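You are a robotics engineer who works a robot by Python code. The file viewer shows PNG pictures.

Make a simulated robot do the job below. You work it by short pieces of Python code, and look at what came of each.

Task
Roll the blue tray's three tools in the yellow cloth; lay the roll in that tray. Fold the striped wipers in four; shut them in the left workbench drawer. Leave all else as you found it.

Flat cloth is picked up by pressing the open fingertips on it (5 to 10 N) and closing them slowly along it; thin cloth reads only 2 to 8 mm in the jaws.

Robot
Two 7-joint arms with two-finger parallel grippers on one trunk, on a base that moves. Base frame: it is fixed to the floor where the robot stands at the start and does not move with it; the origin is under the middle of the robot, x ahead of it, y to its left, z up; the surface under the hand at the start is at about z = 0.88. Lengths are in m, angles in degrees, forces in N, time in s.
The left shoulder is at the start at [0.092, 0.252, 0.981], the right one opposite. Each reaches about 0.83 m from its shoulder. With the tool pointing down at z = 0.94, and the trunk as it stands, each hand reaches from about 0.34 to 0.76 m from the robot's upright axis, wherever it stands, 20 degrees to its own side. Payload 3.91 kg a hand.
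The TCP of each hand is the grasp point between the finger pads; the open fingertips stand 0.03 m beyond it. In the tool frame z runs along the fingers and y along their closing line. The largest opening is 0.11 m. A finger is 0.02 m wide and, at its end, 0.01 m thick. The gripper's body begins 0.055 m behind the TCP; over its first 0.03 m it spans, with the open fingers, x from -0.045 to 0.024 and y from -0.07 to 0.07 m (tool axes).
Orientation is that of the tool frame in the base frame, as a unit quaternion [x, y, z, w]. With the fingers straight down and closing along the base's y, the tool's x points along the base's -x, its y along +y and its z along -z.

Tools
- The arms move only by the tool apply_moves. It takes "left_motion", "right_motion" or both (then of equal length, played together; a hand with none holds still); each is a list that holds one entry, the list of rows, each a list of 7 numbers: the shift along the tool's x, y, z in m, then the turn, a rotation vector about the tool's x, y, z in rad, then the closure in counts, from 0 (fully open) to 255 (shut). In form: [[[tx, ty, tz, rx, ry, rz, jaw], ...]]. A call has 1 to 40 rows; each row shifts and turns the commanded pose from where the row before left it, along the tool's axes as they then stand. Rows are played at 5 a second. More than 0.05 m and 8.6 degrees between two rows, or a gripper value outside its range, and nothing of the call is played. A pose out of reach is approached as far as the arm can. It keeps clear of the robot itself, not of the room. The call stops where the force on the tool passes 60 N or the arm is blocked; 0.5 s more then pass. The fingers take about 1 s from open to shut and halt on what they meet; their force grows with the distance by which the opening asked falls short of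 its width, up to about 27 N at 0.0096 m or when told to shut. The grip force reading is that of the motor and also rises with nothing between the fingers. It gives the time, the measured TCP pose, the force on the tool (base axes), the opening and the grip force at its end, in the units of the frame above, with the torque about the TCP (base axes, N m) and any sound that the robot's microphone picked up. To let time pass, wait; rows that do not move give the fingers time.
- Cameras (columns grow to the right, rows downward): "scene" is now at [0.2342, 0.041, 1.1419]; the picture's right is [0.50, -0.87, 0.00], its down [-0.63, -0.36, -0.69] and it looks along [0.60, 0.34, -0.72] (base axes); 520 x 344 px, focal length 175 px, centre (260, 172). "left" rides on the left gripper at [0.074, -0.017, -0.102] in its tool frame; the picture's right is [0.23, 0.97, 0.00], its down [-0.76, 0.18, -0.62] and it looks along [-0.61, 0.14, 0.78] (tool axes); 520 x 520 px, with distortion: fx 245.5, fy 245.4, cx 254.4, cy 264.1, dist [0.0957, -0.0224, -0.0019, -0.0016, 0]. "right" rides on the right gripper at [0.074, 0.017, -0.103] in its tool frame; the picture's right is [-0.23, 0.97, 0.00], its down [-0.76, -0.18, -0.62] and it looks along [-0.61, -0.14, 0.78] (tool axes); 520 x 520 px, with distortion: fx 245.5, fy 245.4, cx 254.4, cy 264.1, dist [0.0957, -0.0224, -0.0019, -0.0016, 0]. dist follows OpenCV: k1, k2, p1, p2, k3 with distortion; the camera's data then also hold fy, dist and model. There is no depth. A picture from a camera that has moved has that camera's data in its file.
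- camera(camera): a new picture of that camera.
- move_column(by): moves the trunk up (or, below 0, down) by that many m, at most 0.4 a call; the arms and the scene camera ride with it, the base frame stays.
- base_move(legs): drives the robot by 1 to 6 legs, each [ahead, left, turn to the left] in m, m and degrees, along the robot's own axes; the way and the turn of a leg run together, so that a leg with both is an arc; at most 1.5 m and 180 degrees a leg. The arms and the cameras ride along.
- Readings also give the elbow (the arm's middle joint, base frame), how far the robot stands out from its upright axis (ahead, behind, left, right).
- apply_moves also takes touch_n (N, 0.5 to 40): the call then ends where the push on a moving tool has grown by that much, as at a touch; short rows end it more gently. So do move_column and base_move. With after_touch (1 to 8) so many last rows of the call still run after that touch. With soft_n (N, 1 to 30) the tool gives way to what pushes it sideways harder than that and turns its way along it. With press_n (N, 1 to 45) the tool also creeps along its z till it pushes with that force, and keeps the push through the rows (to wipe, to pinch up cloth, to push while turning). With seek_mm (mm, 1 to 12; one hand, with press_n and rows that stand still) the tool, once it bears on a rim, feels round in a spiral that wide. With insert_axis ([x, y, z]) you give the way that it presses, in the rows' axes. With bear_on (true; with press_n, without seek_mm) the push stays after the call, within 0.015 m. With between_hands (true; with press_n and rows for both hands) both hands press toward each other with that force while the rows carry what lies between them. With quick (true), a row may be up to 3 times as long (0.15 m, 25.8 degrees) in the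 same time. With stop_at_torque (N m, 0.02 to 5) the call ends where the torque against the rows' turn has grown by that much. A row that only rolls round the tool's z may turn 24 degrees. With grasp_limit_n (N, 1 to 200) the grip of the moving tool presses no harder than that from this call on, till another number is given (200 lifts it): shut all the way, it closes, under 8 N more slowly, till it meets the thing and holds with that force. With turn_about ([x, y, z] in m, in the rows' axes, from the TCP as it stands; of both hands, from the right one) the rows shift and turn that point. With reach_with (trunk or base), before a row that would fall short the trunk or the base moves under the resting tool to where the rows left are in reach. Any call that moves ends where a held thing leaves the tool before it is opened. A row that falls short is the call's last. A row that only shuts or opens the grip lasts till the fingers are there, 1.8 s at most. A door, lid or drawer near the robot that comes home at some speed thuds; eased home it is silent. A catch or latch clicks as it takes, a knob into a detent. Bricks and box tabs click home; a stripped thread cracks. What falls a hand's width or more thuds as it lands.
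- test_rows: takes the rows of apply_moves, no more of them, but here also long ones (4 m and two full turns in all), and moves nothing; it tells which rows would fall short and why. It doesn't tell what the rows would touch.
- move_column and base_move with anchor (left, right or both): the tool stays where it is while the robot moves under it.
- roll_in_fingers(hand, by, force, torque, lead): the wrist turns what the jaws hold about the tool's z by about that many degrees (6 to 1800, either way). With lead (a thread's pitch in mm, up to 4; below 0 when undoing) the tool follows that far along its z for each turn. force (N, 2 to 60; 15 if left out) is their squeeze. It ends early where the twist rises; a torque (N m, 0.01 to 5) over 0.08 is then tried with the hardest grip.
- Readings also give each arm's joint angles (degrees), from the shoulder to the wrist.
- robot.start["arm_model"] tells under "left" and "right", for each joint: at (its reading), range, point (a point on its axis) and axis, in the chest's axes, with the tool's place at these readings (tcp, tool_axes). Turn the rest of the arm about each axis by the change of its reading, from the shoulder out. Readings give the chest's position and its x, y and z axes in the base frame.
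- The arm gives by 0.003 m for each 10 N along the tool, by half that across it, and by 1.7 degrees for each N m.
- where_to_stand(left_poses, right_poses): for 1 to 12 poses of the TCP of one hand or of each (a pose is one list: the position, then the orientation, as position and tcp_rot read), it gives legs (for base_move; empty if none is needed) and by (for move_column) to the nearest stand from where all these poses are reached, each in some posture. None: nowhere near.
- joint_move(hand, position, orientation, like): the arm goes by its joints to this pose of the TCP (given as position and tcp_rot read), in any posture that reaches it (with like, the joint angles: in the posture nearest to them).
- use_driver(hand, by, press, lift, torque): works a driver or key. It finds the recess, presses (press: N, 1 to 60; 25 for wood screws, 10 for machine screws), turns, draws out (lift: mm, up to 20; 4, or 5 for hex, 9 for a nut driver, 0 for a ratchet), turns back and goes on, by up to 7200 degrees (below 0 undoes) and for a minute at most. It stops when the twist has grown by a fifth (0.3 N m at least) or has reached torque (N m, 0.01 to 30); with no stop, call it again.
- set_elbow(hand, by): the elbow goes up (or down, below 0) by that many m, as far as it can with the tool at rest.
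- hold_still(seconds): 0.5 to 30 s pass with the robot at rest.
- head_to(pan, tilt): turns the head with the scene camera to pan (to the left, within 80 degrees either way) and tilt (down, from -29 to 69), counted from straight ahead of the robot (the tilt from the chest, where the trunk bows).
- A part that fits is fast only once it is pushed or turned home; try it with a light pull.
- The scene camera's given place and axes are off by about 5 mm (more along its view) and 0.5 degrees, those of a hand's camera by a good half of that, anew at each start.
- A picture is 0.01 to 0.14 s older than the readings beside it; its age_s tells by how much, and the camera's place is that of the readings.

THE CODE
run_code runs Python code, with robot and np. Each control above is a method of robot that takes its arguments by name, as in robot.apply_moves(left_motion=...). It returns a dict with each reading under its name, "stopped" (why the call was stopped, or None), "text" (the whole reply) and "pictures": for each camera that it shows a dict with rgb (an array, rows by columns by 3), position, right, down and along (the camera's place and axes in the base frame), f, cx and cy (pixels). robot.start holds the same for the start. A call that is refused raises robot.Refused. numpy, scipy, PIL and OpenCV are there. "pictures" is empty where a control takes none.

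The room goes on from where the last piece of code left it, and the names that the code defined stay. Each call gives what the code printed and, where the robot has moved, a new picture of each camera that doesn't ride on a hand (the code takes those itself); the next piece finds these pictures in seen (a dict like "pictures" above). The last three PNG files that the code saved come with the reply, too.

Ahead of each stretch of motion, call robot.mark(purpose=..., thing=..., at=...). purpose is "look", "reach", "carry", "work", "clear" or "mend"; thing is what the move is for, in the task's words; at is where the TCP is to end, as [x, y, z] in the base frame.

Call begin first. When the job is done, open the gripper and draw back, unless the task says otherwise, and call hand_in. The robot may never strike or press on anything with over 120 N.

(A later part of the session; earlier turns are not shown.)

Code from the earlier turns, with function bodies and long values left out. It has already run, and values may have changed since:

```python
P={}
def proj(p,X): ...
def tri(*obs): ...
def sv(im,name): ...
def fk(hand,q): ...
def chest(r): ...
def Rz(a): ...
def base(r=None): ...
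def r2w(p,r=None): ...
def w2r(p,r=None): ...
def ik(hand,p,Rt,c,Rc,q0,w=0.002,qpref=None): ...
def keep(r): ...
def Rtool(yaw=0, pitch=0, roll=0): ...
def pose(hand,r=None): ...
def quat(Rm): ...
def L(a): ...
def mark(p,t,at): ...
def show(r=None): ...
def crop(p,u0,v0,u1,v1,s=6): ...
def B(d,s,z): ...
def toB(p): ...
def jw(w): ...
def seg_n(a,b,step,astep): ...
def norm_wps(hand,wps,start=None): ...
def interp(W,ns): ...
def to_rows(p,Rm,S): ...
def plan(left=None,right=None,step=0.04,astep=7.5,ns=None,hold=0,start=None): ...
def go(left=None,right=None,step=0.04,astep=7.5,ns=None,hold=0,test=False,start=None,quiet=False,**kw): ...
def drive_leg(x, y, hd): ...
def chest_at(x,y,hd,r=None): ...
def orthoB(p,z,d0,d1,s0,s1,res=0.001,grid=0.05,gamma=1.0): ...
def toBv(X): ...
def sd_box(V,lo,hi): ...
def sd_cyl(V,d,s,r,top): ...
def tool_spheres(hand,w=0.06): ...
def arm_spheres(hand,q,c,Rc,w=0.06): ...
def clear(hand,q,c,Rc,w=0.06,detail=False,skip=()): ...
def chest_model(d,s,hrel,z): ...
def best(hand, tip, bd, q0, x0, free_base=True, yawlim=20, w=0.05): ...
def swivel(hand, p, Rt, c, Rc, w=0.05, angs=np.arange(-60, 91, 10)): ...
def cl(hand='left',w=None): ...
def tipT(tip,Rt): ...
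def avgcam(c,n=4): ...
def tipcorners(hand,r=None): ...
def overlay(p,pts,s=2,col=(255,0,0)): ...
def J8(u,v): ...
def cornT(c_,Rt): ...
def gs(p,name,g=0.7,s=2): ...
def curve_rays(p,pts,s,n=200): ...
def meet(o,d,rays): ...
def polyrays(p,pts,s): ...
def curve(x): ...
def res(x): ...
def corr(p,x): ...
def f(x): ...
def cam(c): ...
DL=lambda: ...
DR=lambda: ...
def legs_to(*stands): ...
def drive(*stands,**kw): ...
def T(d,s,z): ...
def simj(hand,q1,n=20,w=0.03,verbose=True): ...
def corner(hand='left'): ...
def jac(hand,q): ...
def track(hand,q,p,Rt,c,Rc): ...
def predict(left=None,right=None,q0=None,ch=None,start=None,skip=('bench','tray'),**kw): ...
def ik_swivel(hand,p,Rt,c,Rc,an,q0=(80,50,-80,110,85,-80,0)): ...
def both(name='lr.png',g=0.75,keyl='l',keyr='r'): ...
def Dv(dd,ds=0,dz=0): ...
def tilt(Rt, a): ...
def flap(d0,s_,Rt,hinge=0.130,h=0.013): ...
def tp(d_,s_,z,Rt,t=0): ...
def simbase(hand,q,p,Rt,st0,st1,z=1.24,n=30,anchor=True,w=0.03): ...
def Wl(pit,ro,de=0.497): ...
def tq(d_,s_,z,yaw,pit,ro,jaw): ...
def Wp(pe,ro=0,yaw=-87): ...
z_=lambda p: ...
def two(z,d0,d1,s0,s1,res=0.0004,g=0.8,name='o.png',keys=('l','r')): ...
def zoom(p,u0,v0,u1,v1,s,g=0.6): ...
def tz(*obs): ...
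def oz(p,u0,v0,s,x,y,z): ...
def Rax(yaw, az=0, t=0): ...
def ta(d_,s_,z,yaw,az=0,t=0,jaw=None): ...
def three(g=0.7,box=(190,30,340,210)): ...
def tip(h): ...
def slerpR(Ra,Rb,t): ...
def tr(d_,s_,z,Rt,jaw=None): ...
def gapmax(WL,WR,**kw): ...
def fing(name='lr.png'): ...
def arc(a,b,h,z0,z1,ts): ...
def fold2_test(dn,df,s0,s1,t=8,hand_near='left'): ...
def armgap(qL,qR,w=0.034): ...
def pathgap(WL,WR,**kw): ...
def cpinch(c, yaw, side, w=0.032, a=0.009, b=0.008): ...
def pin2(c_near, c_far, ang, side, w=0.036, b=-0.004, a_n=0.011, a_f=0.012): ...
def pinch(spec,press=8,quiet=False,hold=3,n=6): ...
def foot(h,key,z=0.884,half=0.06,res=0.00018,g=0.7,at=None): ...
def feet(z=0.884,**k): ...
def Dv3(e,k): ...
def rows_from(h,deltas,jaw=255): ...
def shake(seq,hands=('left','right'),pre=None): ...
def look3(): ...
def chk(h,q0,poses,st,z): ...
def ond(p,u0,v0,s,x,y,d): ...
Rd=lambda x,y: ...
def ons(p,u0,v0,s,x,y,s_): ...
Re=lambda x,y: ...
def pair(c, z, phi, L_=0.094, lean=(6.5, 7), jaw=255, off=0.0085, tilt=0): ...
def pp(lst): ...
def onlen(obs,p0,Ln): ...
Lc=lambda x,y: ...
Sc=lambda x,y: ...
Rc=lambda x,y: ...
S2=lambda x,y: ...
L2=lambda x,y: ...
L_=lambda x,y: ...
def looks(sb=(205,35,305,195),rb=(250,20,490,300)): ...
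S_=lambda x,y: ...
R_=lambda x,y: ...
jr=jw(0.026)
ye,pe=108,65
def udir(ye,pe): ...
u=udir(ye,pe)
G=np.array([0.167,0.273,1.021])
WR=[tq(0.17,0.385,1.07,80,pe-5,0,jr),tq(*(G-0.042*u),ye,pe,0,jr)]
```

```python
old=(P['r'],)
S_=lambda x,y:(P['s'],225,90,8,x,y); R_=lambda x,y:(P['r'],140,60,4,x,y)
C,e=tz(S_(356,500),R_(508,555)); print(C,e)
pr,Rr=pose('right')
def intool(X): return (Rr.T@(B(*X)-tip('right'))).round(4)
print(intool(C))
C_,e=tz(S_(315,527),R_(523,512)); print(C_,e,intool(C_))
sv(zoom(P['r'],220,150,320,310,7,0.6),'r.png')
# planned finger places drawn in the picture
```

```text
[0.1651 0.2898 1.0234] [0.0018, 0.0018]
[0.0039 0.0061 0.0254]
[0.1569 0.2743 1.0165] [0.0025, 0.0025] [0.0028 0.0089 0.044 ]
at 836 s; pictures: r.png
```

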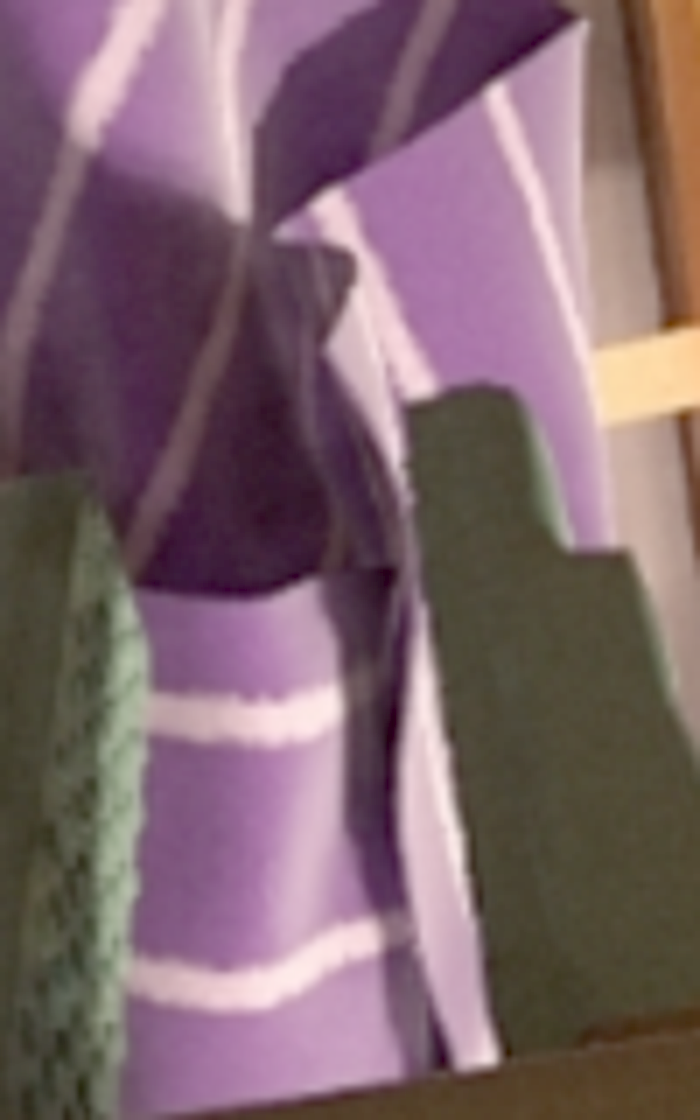

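```python
pg=pr+Rr@np.array([0.0005,0.0065,0.045])
mark('reach','purple wiper: second corner',pg)
go(right=[(pr+Rr@np.array([0.0005,0.006,0.02]),Rr,jw(0.024)),(pg,Rr,jw(0.02)),(pg,Rr,255)],ns=[2,2,3],hold=2)
P['s']=avgcam('scene',4); P['r']=cam('right')
sv(zoom(P['s'],225,90,325,195,8,0.8),'s.png'); sv(zoom(P['r'],140,60,400,320,4,0.8),'r.png')
```

```text
t 838.3 stop: None | base [0.0076, 0.516, -8.3] chest [0.0136, 0.5183, 1.242] head [-0.1, 52.0]
  left [0.5028, 0.4763, 1.3132] [0.913, -0.223, 0.333, 0.083] F [-0.5, 0.3, -0.7] w 0.0017 g 27.0 q [117.4, 20.8, -68.2, 100.2, 73.3, -93.8, -122.0] elb [0.387, 0.8132, 1.3281]
  right [0.4992, 0.4118, 1.0312] [0.65, -0.538, -0.415, -0.34] F [-0.2, 0.7, 0.3] w 0.0019 g 25.7 q [83.1, 28.9, -78.5, 73.1, 137.2, -67.1, -82.6] elb [0.2641, 0.092, 1.1388]
  >> right joints allow a turn about the tool's z of: [270.0, -100.0]
at 838 s; pictures: scene, s.png, r.png
```

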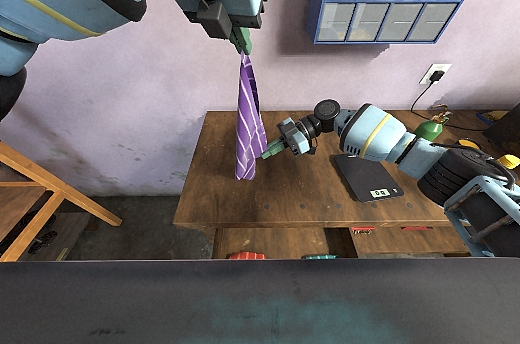

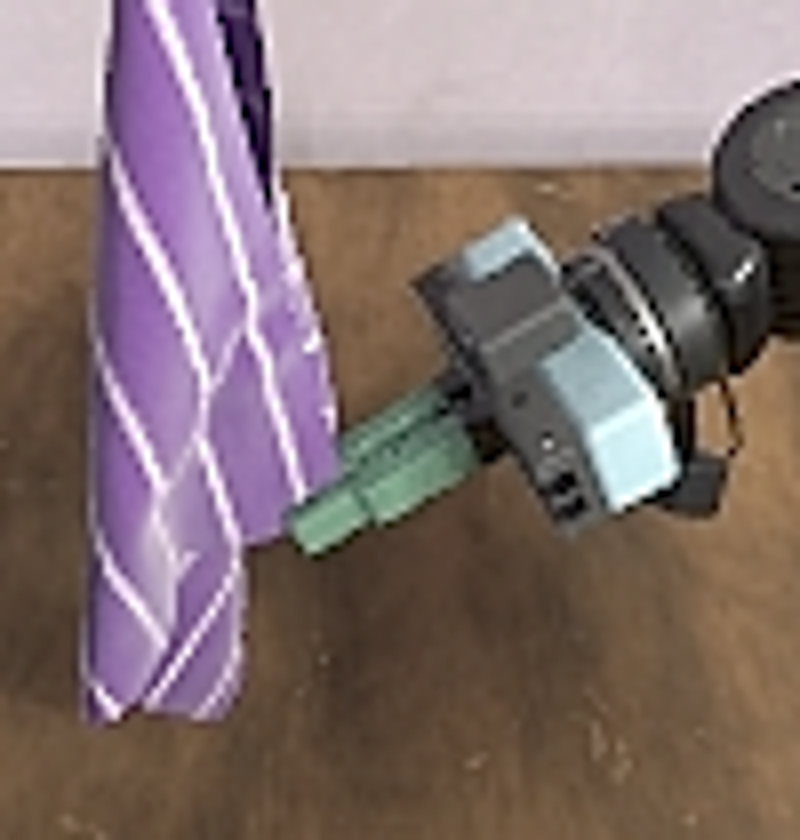

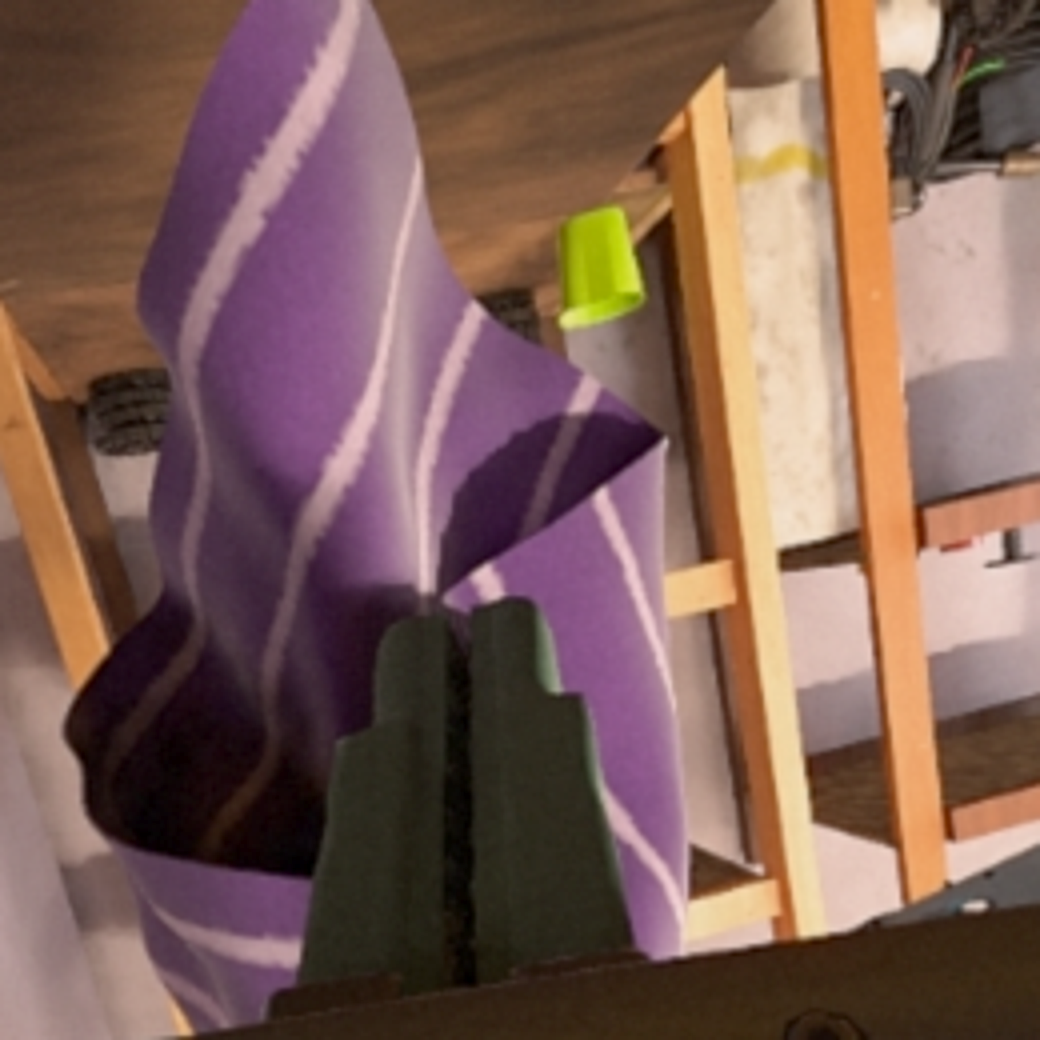

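```python
WL=[ta(0.17,0.205,1.275,-165,60,36,255),ta(0.15,0.17,1.24,-125,35,30,255),ta(0.12,0.135,1.18,-90,15,22,255)]
WR=[tq(0.155,0.33,1.055,100,55,0,255),tq(0.14,0.39,1.115,95,40,0,255),ta(0.12,0.405,1.18,90,165,22,255)]
predict(left=WL,right=WR); gp=pathgap(WL,WR); print(gp)
r=go(left=WL,right=WR,test=True)
if gp[0]>0.03 and 'every row' in r['text']:
    mark('work','purple wiper: spread it',WL[-1][0])
    go(left=WL,right=WR,hold=5)
    both(); P['s']=cam('scene'); sv(zoom(P['s'],150,20,390,240,4,0.8),'s.png')
```

```text
pred left q [ 98.  38. -57. 106.  97. -98. -21.] elb [-0.027 -0.18   1.229] clear (0.344, {}) err 0.0 limit (17, 6) minj6 94
  pred right q [122.  46. -89. 105. 112. -79. -30.] elb [-0.077  0.73   1.32 ] clear (0.114, {}) err 0.0 limit (28, 5) minj6 61
(0.223, 1)
19 rows: every row is in reach
t 843.2 stop: None | base [0.0076, 0.516, -8.3] chest [0.0127, 0.5185, 1.2428] head [-0.1, 52.0]
  left [0.4721, 0.591, 1.2076] [0.737, 0.649, -0.105, 0.157] F [-0.3, 0.5, -0.5] w 0.0017 g 26.8 q [97.4, 38.2, -56.6, 105.9, 96.9, -98.3, -20.7] elb [0.3691, 0.9098, 1.2279]
  right [0.4345, 0.3001, 1.2073] [-0.648, 0.737, 0.087, 0.173] F [0.1, 0.4, -0.1] w 0.0019 g 25.5 q [122.0, 46.6, -89.8, 105.2, 112.8, -78.7, -30.7] elb [0.199, 0.0141, 1.3211]
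  >> left joints allow a turn about the tool's z of: [150.0, -190.0]
  >> right joints allow a turn about the tool's z of: [230.0, -140.0]
at 844 s; pictures: scene, lr.png, s.png
```

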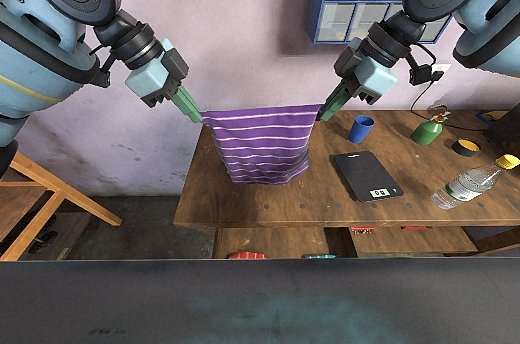

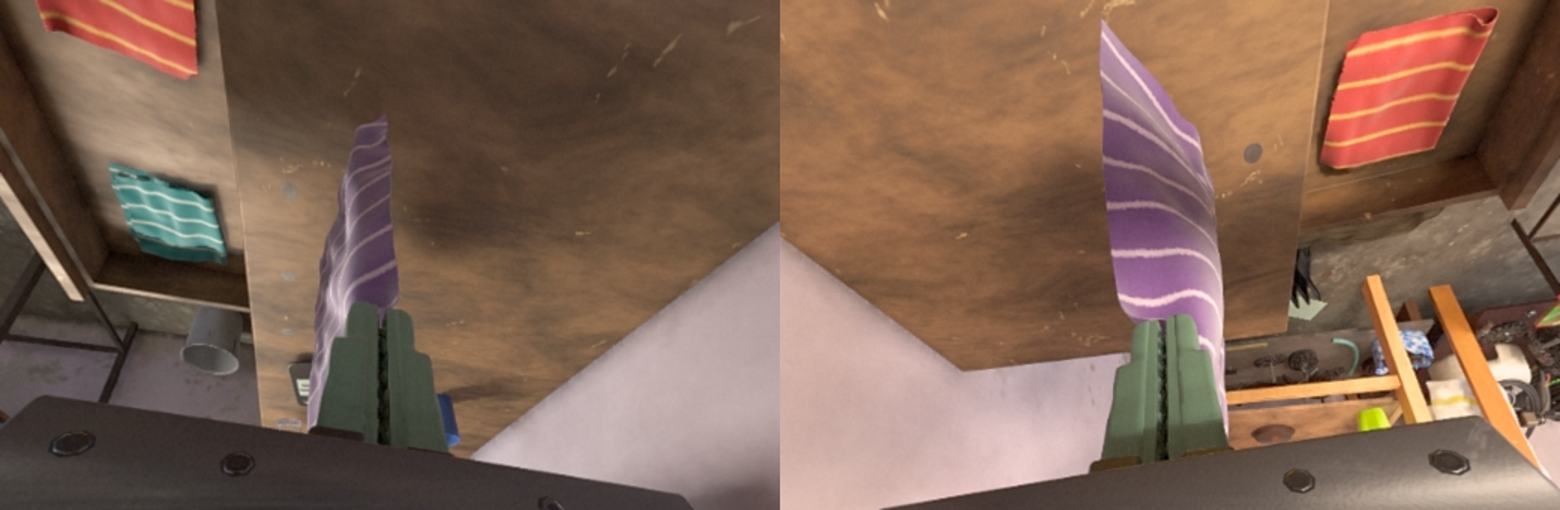

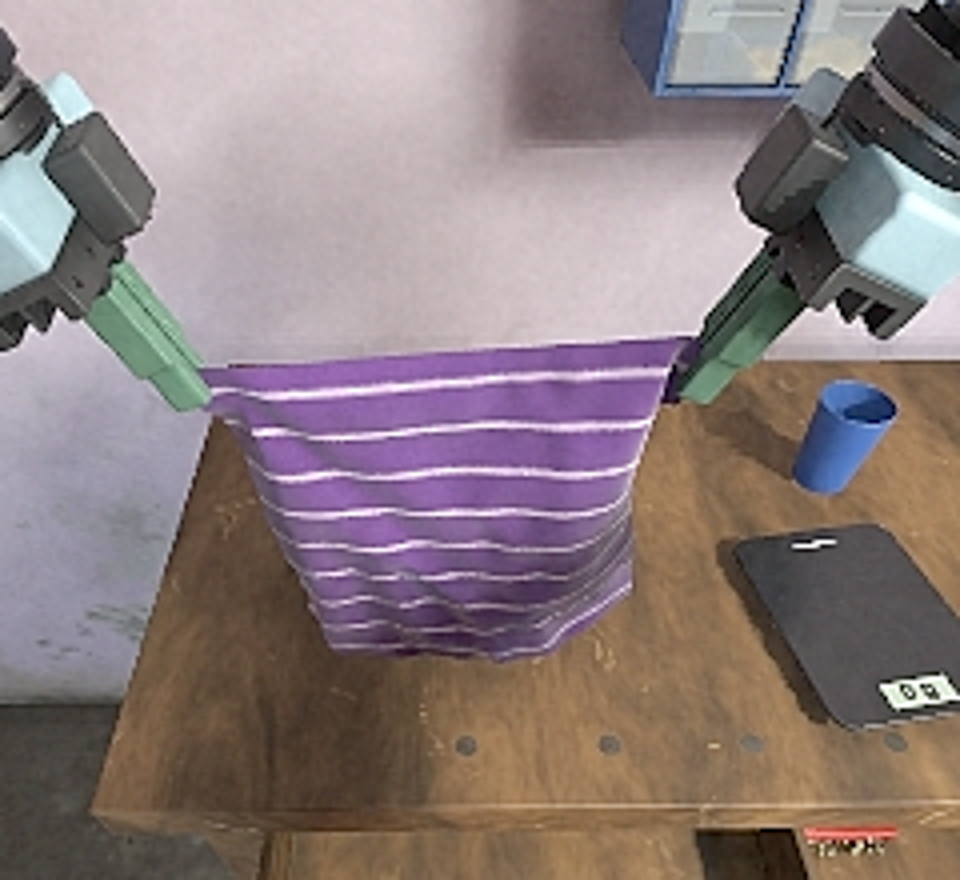

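```python
P['s']=avgcam('scene',5); P['l']=avgcam('left',2); P['r']=avgcam('right',2)
sv(zoom(P['s'],185,85,345,195,8,0.8),'s.png')
sv(np.hstack([zoom(P['l'],180,60,310,300,4,0.55),zoom(P['r'],180,0,330,240,4,0.8)]),'lr.png')
print(toB(tip('left')),toB(tip('right')))
```

```text
[0.12   0.1346 1.1797] [0.1204 0.4061 1.1795]
at 844 s; pictures: s.png, lr.png
```

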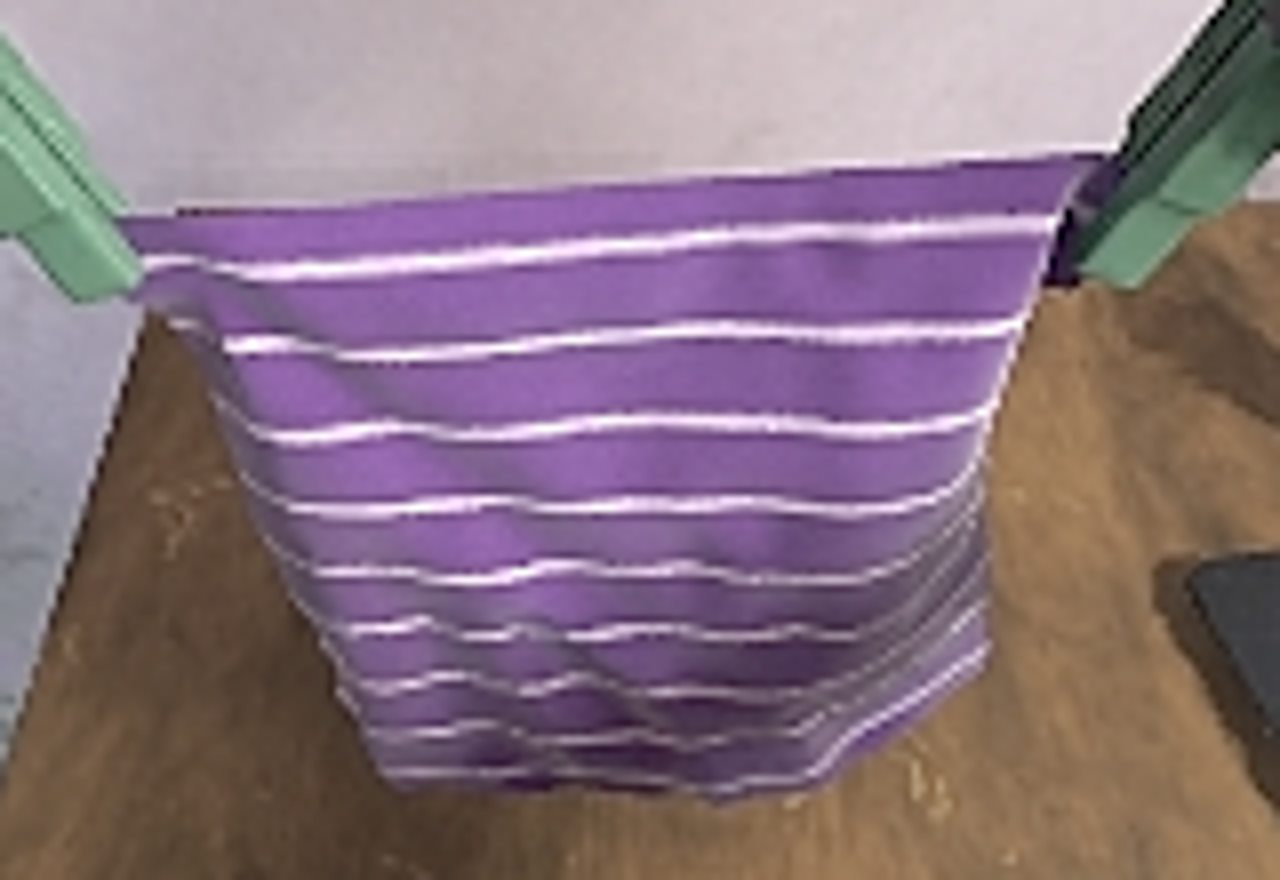

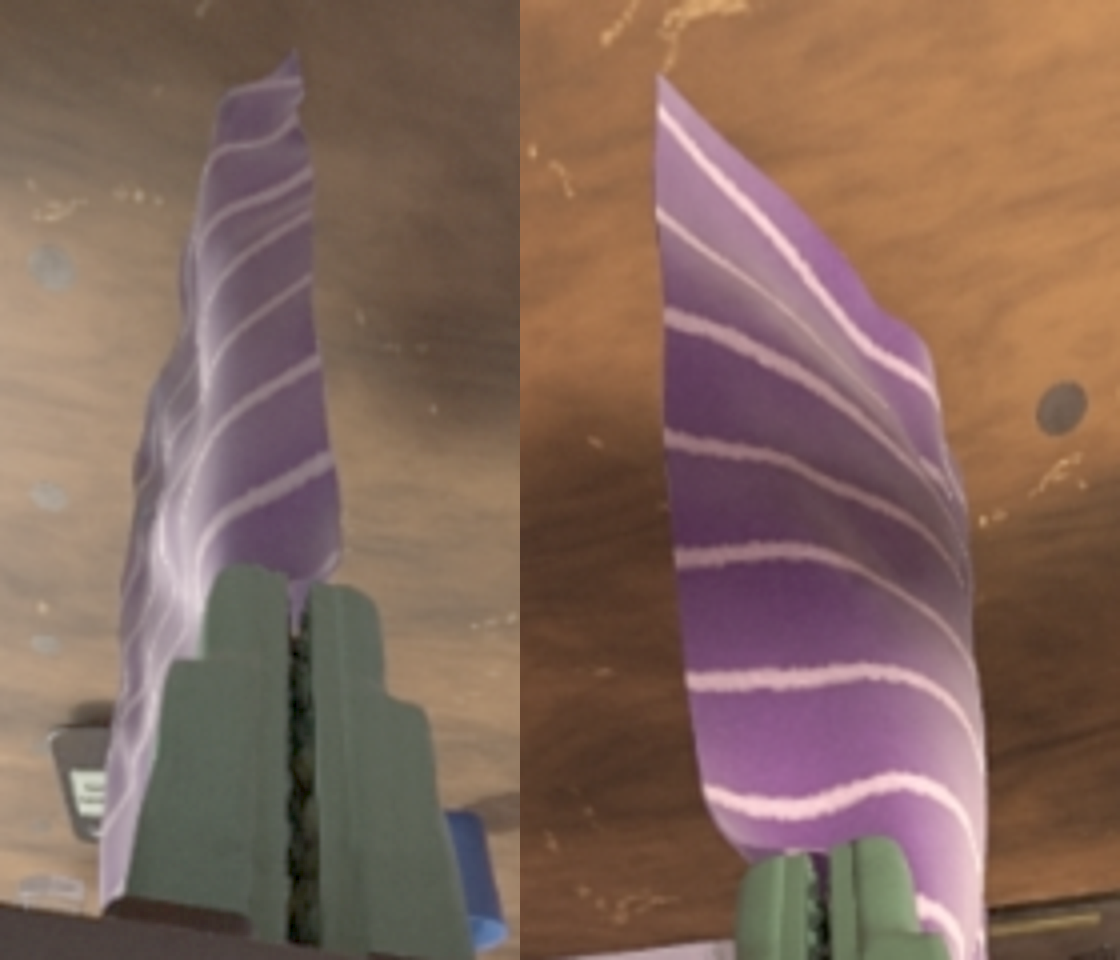

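```python
SC=0.272
def dr(lst):
    return [ta(d,SC-sp/2,z,-90,az,t,255) for d,z,t,az,sp in lst],[ta(d,SC+sp/2,z,90,180-az,t,255) for d,z,t,az,sp in lst]
lst=[(0.20,1.16,19,30,0.274),(0.25,1.142,17,45,0.277),(0.20,1.119,12,35,0.278),(0.145,1.088,8,20,0.280),(0.09,1.043,5,10,0.281),(0.045,1.003,3,0,0.282)]
WL,WR=dr(lst)
predict(left=WL,right=WR,step=0.02)
r=go(left=WL,right=WR,step=0.02,test=True)
```

```text
pred left q [ 85.  37. -73. 121.  82. -99.  -9.] elb [-0.033 -0.173  1.162] clear (0.317, {}) err 0.0 limit (14, 6) minj6 96
  pred right q [ 114.   42. -105.  121.   93.  -76.  -13.] elb [-0.052  0.712  1.28 ] clear (0.154, {}) err 0.0002 limit (23, 4) minj6 76
22 rows: every row is in reach
at 844 s; pictures: scene
```

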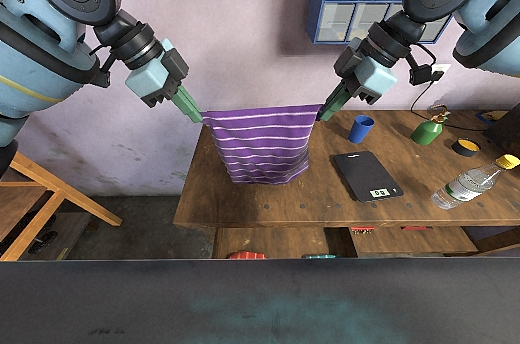

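```python
mark('work','purple wiper: first fold',WL[-1][0])
go(left=WL,right=WR,step=0.02,ns=[4,5,4,4,4,4],hold=1)
both(); P['s']=avgcam('scene',4); sv(zoom(P['s'],170,110,360,240,6,0.8),'s.png')
two(0.882,0.0,0.32,0.09,0.46,res=0.0005,g=0.7)
```

```text
t 850.0 stop: None | base [0.0076, 0.516, -8.3] chest [0.0135, 0.5187, 1.2419] head [-0.1, 52.0]
  left [0.4, 0.5951, 1.0327] [0.751, 0.66, -0.021, 0.017] F [-0.4, 0.1, -0.4] w 0.0017 g 26.7 q [85.6, 37.6, -72.9, 120.5, 81.9, -99.2, -9.2] elb [0.362, 0.9049, 1.162]
  right [0.3629, 0.3123, 1.0337] [-0.658, 0.752, 0.016, 0.022] F [-0.1, 0.0, -0.3] w 0.0019 g 25.9 q [113.8, 42.2, -105.2, 121.6, 93.1, -76.1, -12.6] elb [0.228, 0.0289, 1.2801]
  >> left joints allow a turn about the tool's z of: [160.0, -180.0]
  >> right joints allow a turn about the tool's z of: [180.0, -160.0]
at 851 s; pictures: scene, lr.png, s.png, o.png
```

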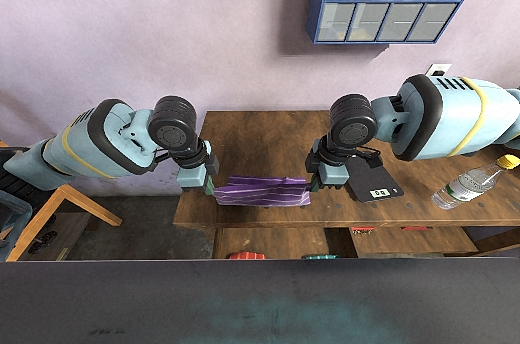

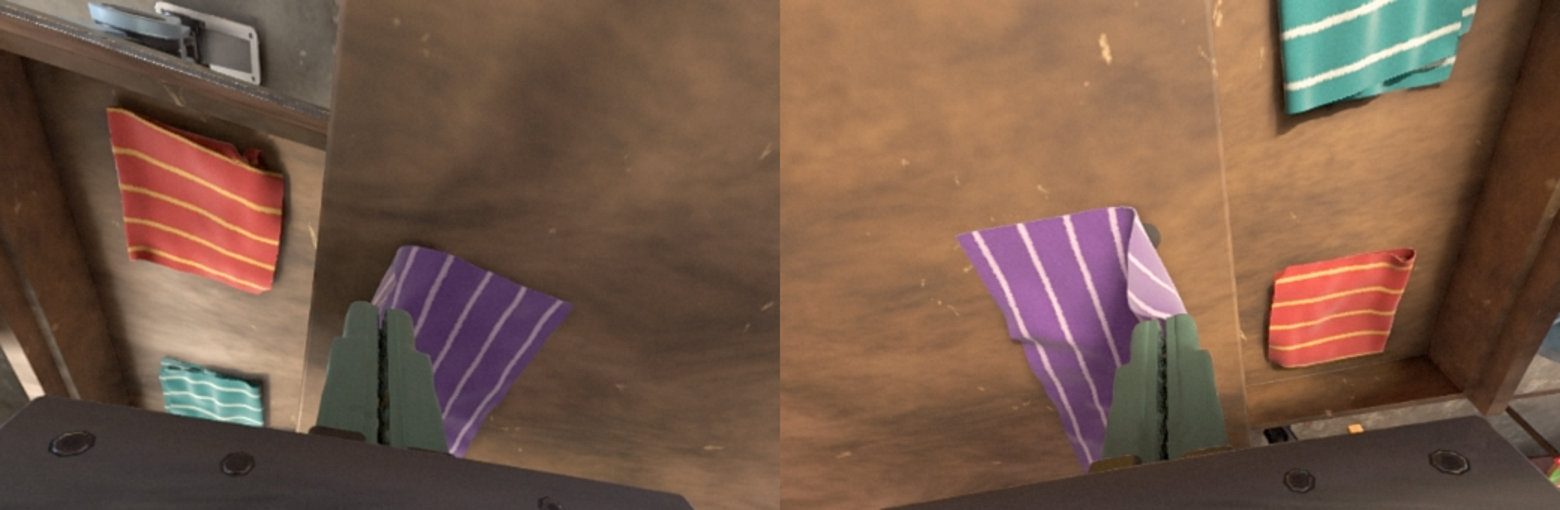

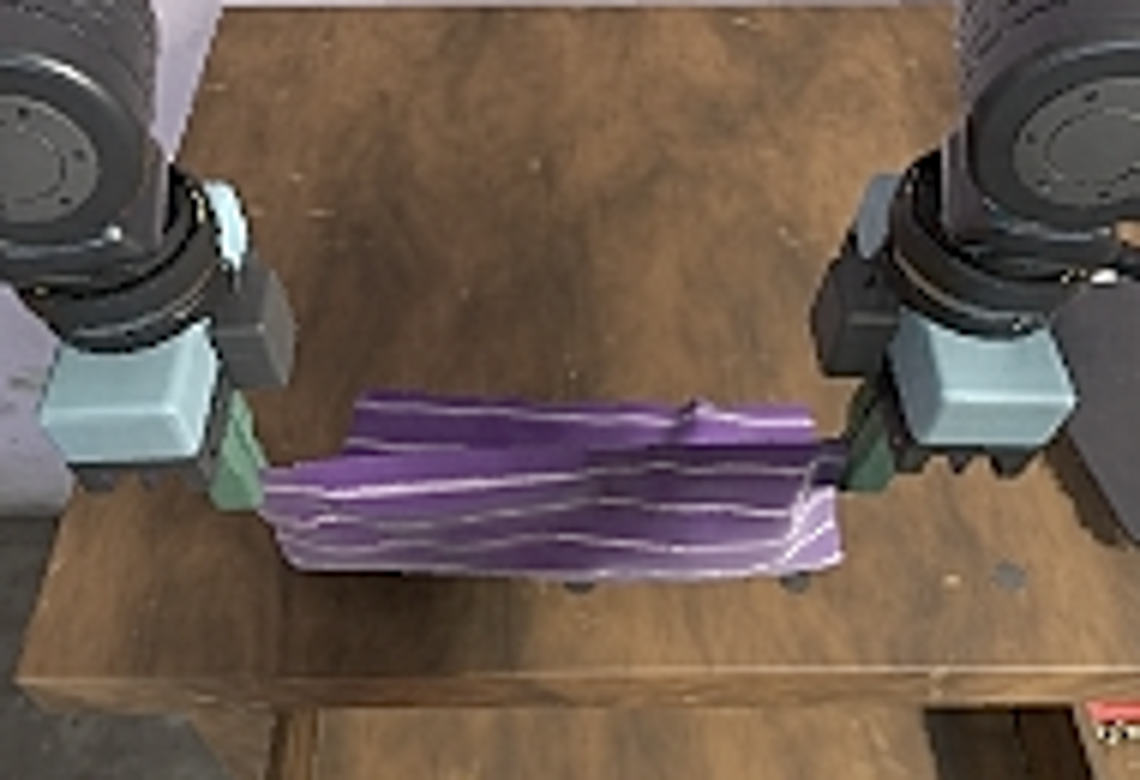

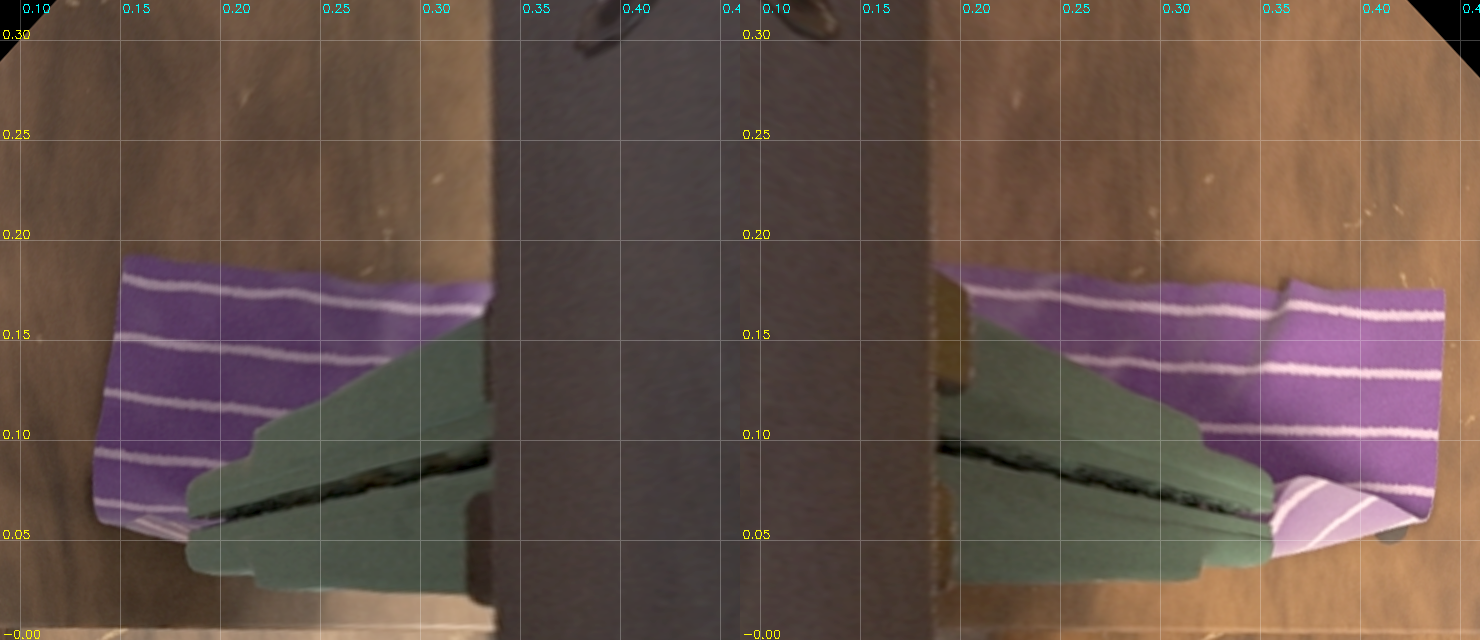

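```python
seq=[(0.03,0.992,0.3,2),(0.068,0.966,0.65,6),(0.098,0.932,0.9,11),(0.111,0.902,1.0,15)]
WL=[ta(0.061+a,0.131+f*0.023,z,-90-3*f,270,t,255) for a,z,f,t in seq]
WR=[ta(0.045+a,0.413+f*0.025,z,90-3*f,270,t,255) for a,z,f,t in seq]
predict(left=WL,right=WR,step=0.02)
r=go(left=WL,right=WR,step=0.02,test=True)
if 'every row' in r['text']:
    mark('work','purple wiper: first fold',WL[-1][0])
    go(left=WL,right=WR,step=0.018,hold=1)
    fing(); P['s']=avgcam('scene',4); sv(zoom(P['s'],170,110,360,240,6,0.8),'s.png')
    two(0.882,0.0,0.26,0.11,0.48,res=0.0005,g=0.7)
```

```text
pred left q [ 84.  16. -79.  66.  83. -97. -43.] elb [ 0.007 -0.059  1.137] clear (0.317, {}) err 0.0 limit (14, 6) minj6 97
  pred right q [ 100.   27. -108.   75.  104.  -81.  -42.] elb [-0.004  0.634  1.213] clear (0.163, {}) err 0.0 limit (25, 4) minj6 77
11 rows: every row is in reach
t 853.4 stop: None | base [0.0076, 0.516, -8.3] chest [0.0127, 0.5187, 1.2424] head [-0.1, 52.0]
  left [0.5298, 0.5528, 0.9317] [0.764, 0.632, -0.087, -0.096] F [-0.6, 0.0, -0.3] w 0.0017 g 26.6 q [83.5, 16.3, -78.0, 66.3, 81.6, -98.1, -43.6] elb [0.3852, 0.7859, 1.1349]
  right [0.4768, 0.2737, 0.9304] [-0.634, 0.762, 0.095, -0.091] F [-0.5, 0.2, -0.1] w 0.0019 g 26.1 q [99.8, 26.4, -107.5, 75.1, 103.5, -81.6, -41.6] elb [0.2859, 0.101, 1.212]
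  >> left joints allow a turn about the tool's z of: [120.0, -220.0]
  >> right joints allow a turn about the tool's z of: [220.0, -130.0]
at 853 s; pictures: scene, lr.png, s.png, o.png
```

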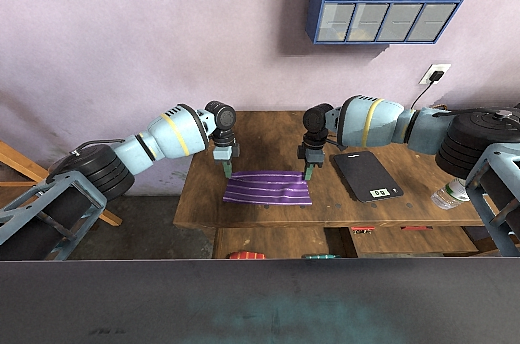

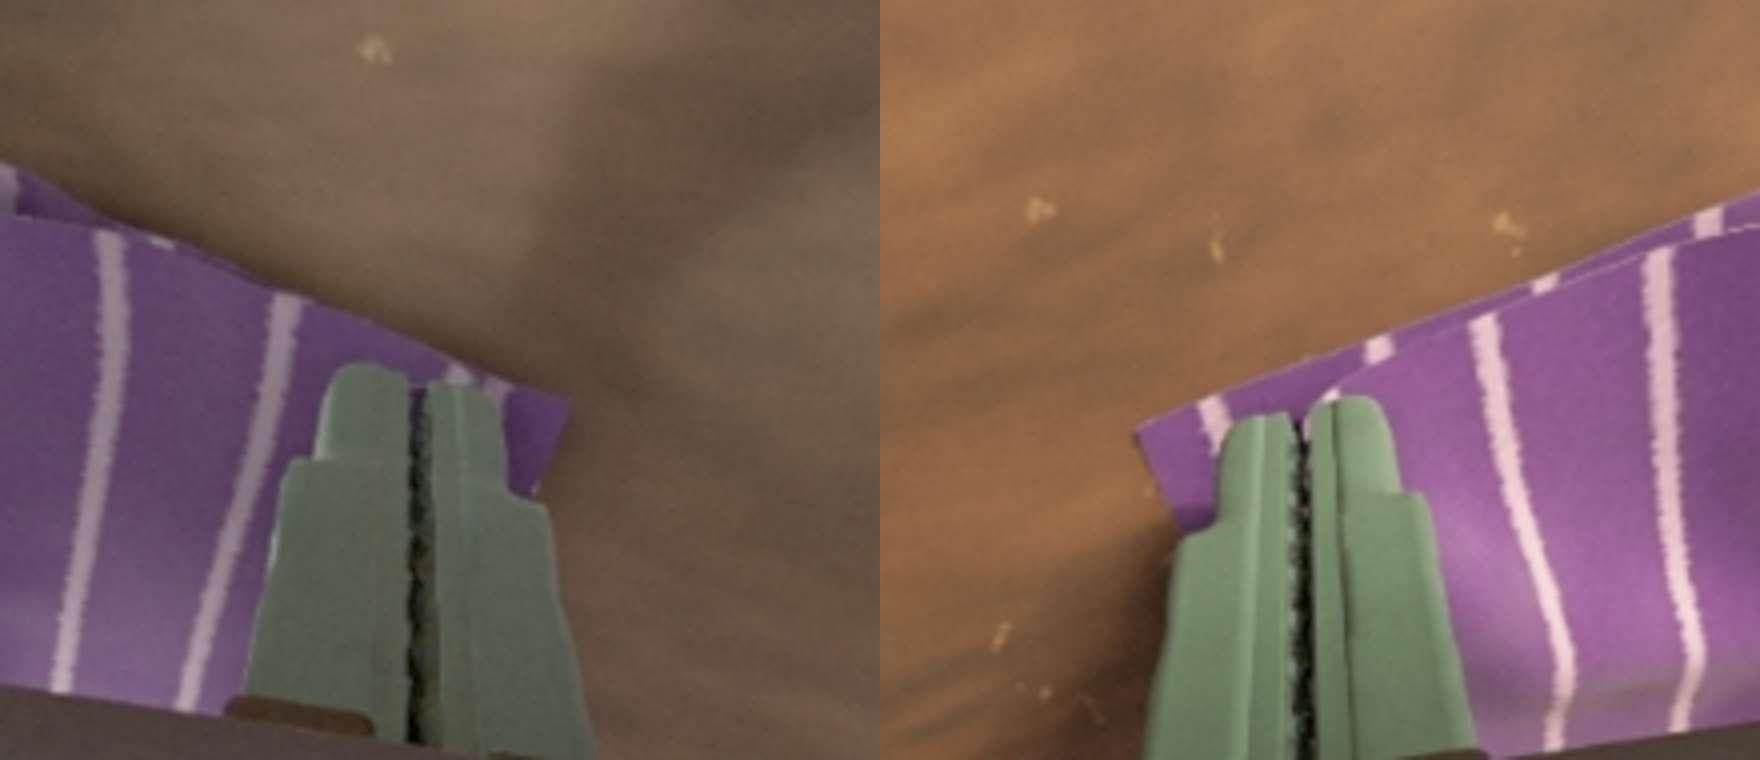

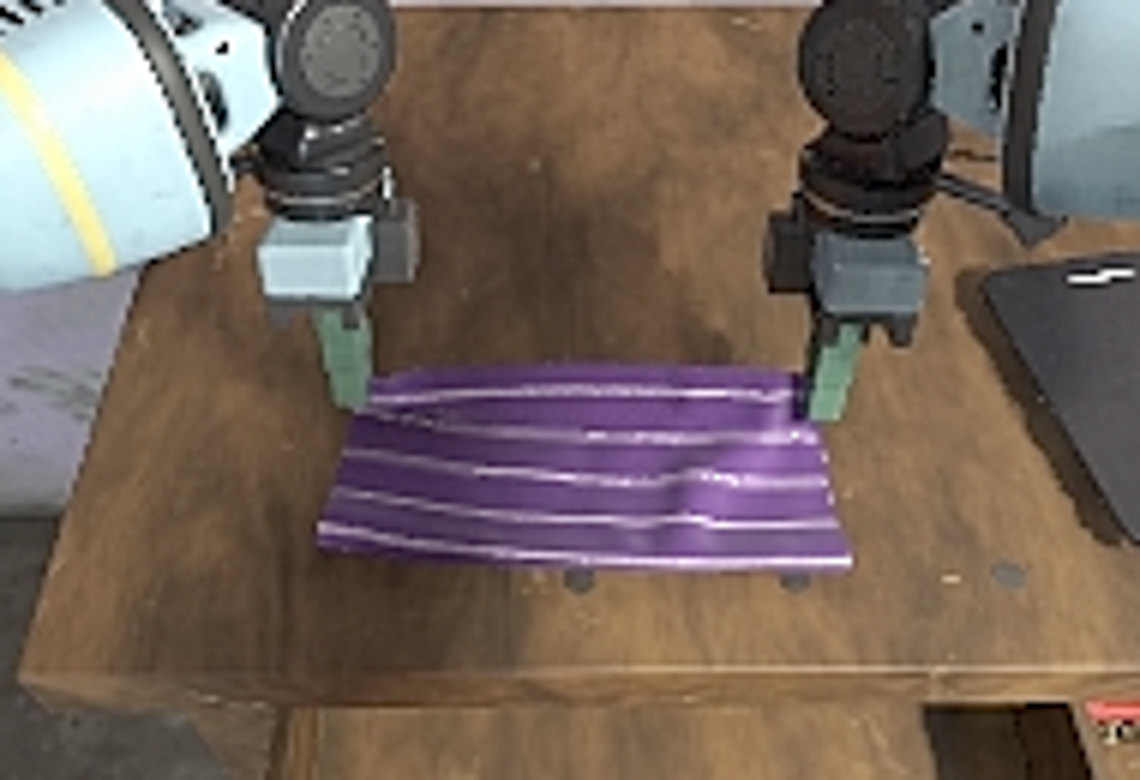

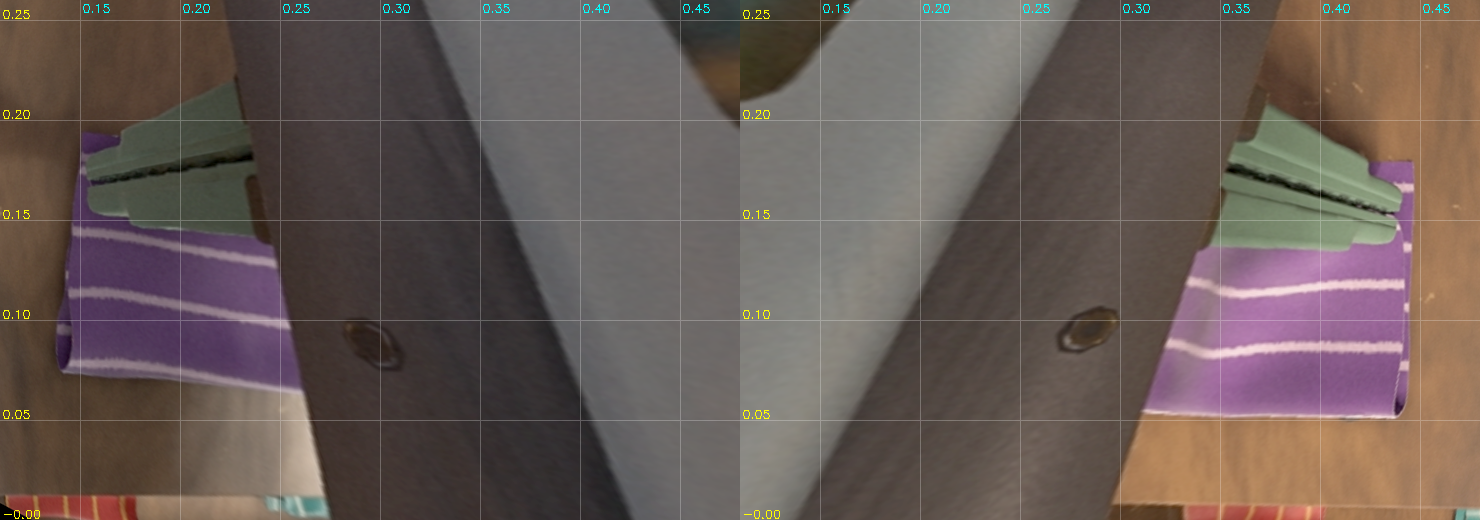

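```python
seq=[(0.075,0.955,0.85,9),(0.02,0.99,0.5,3),(0.022,0.967,0.5,3),(0.055,0.936,0.7,7),(0.085,0.906,0.9,12),(0.102,0.890,1.0,15)]
WL=[ta(0.061+a,0.131+f*0.023,z,-90-3*f,270,t,255) for a,z,f,t in seq]
WR=[ta(0.047+a,0.413+f*0.026,z,90-3*f,270,t,255) for a,z,f,t in seq]
mark('mend','purple wiper: first fold, edge onto hem',WL[-1][0])
go(left=WL,right=WR,step=0.022,hold=1)
fing(); P['s']=avgcam('scene',4); sv(zoom(P['s'],170,110,360,240,6,0.8),'s.png')
two(0.884,0.0,0.26,0.11,0.48,res=0.0005,g=0.7)
```

```text
t 857.4 stop: None | base [0.0076, 0.516, -8.3] chest [0.0129, 0.5187, 1.242] head [-0.1, 52.0]
  left [0.5217, 0.554, 0.9194] [0.762, 0.635, -0.089, -0.093] F [-0.4, -0.4, -0.5] w 0.0017 g 27.5 q [82.1, 17.3, -78.2, 68.4, 81.1, -96.7, -42.4] elb [0.383, 0.7921, 1.127]
  right [0.4715, 0.273, 0.9195] [-0.635, 0.761, 0.093, -0.089] F [-0.3, 0.2, 0.4] w 0.0019 g 25.7 q [99.7, 26.9, -109.1, 76.4, 103.2, -79.6, -41.1] elb [0.2851, 0.099, 1.2101]
  >> left joints allow a turn about the tool's z of: [130.0, -220.0]
  >> right joints allow a turn about the tool's z of: [220.0, -130.0]
at 857 s; pictures: scene, lr.png, s.png, o.png
```

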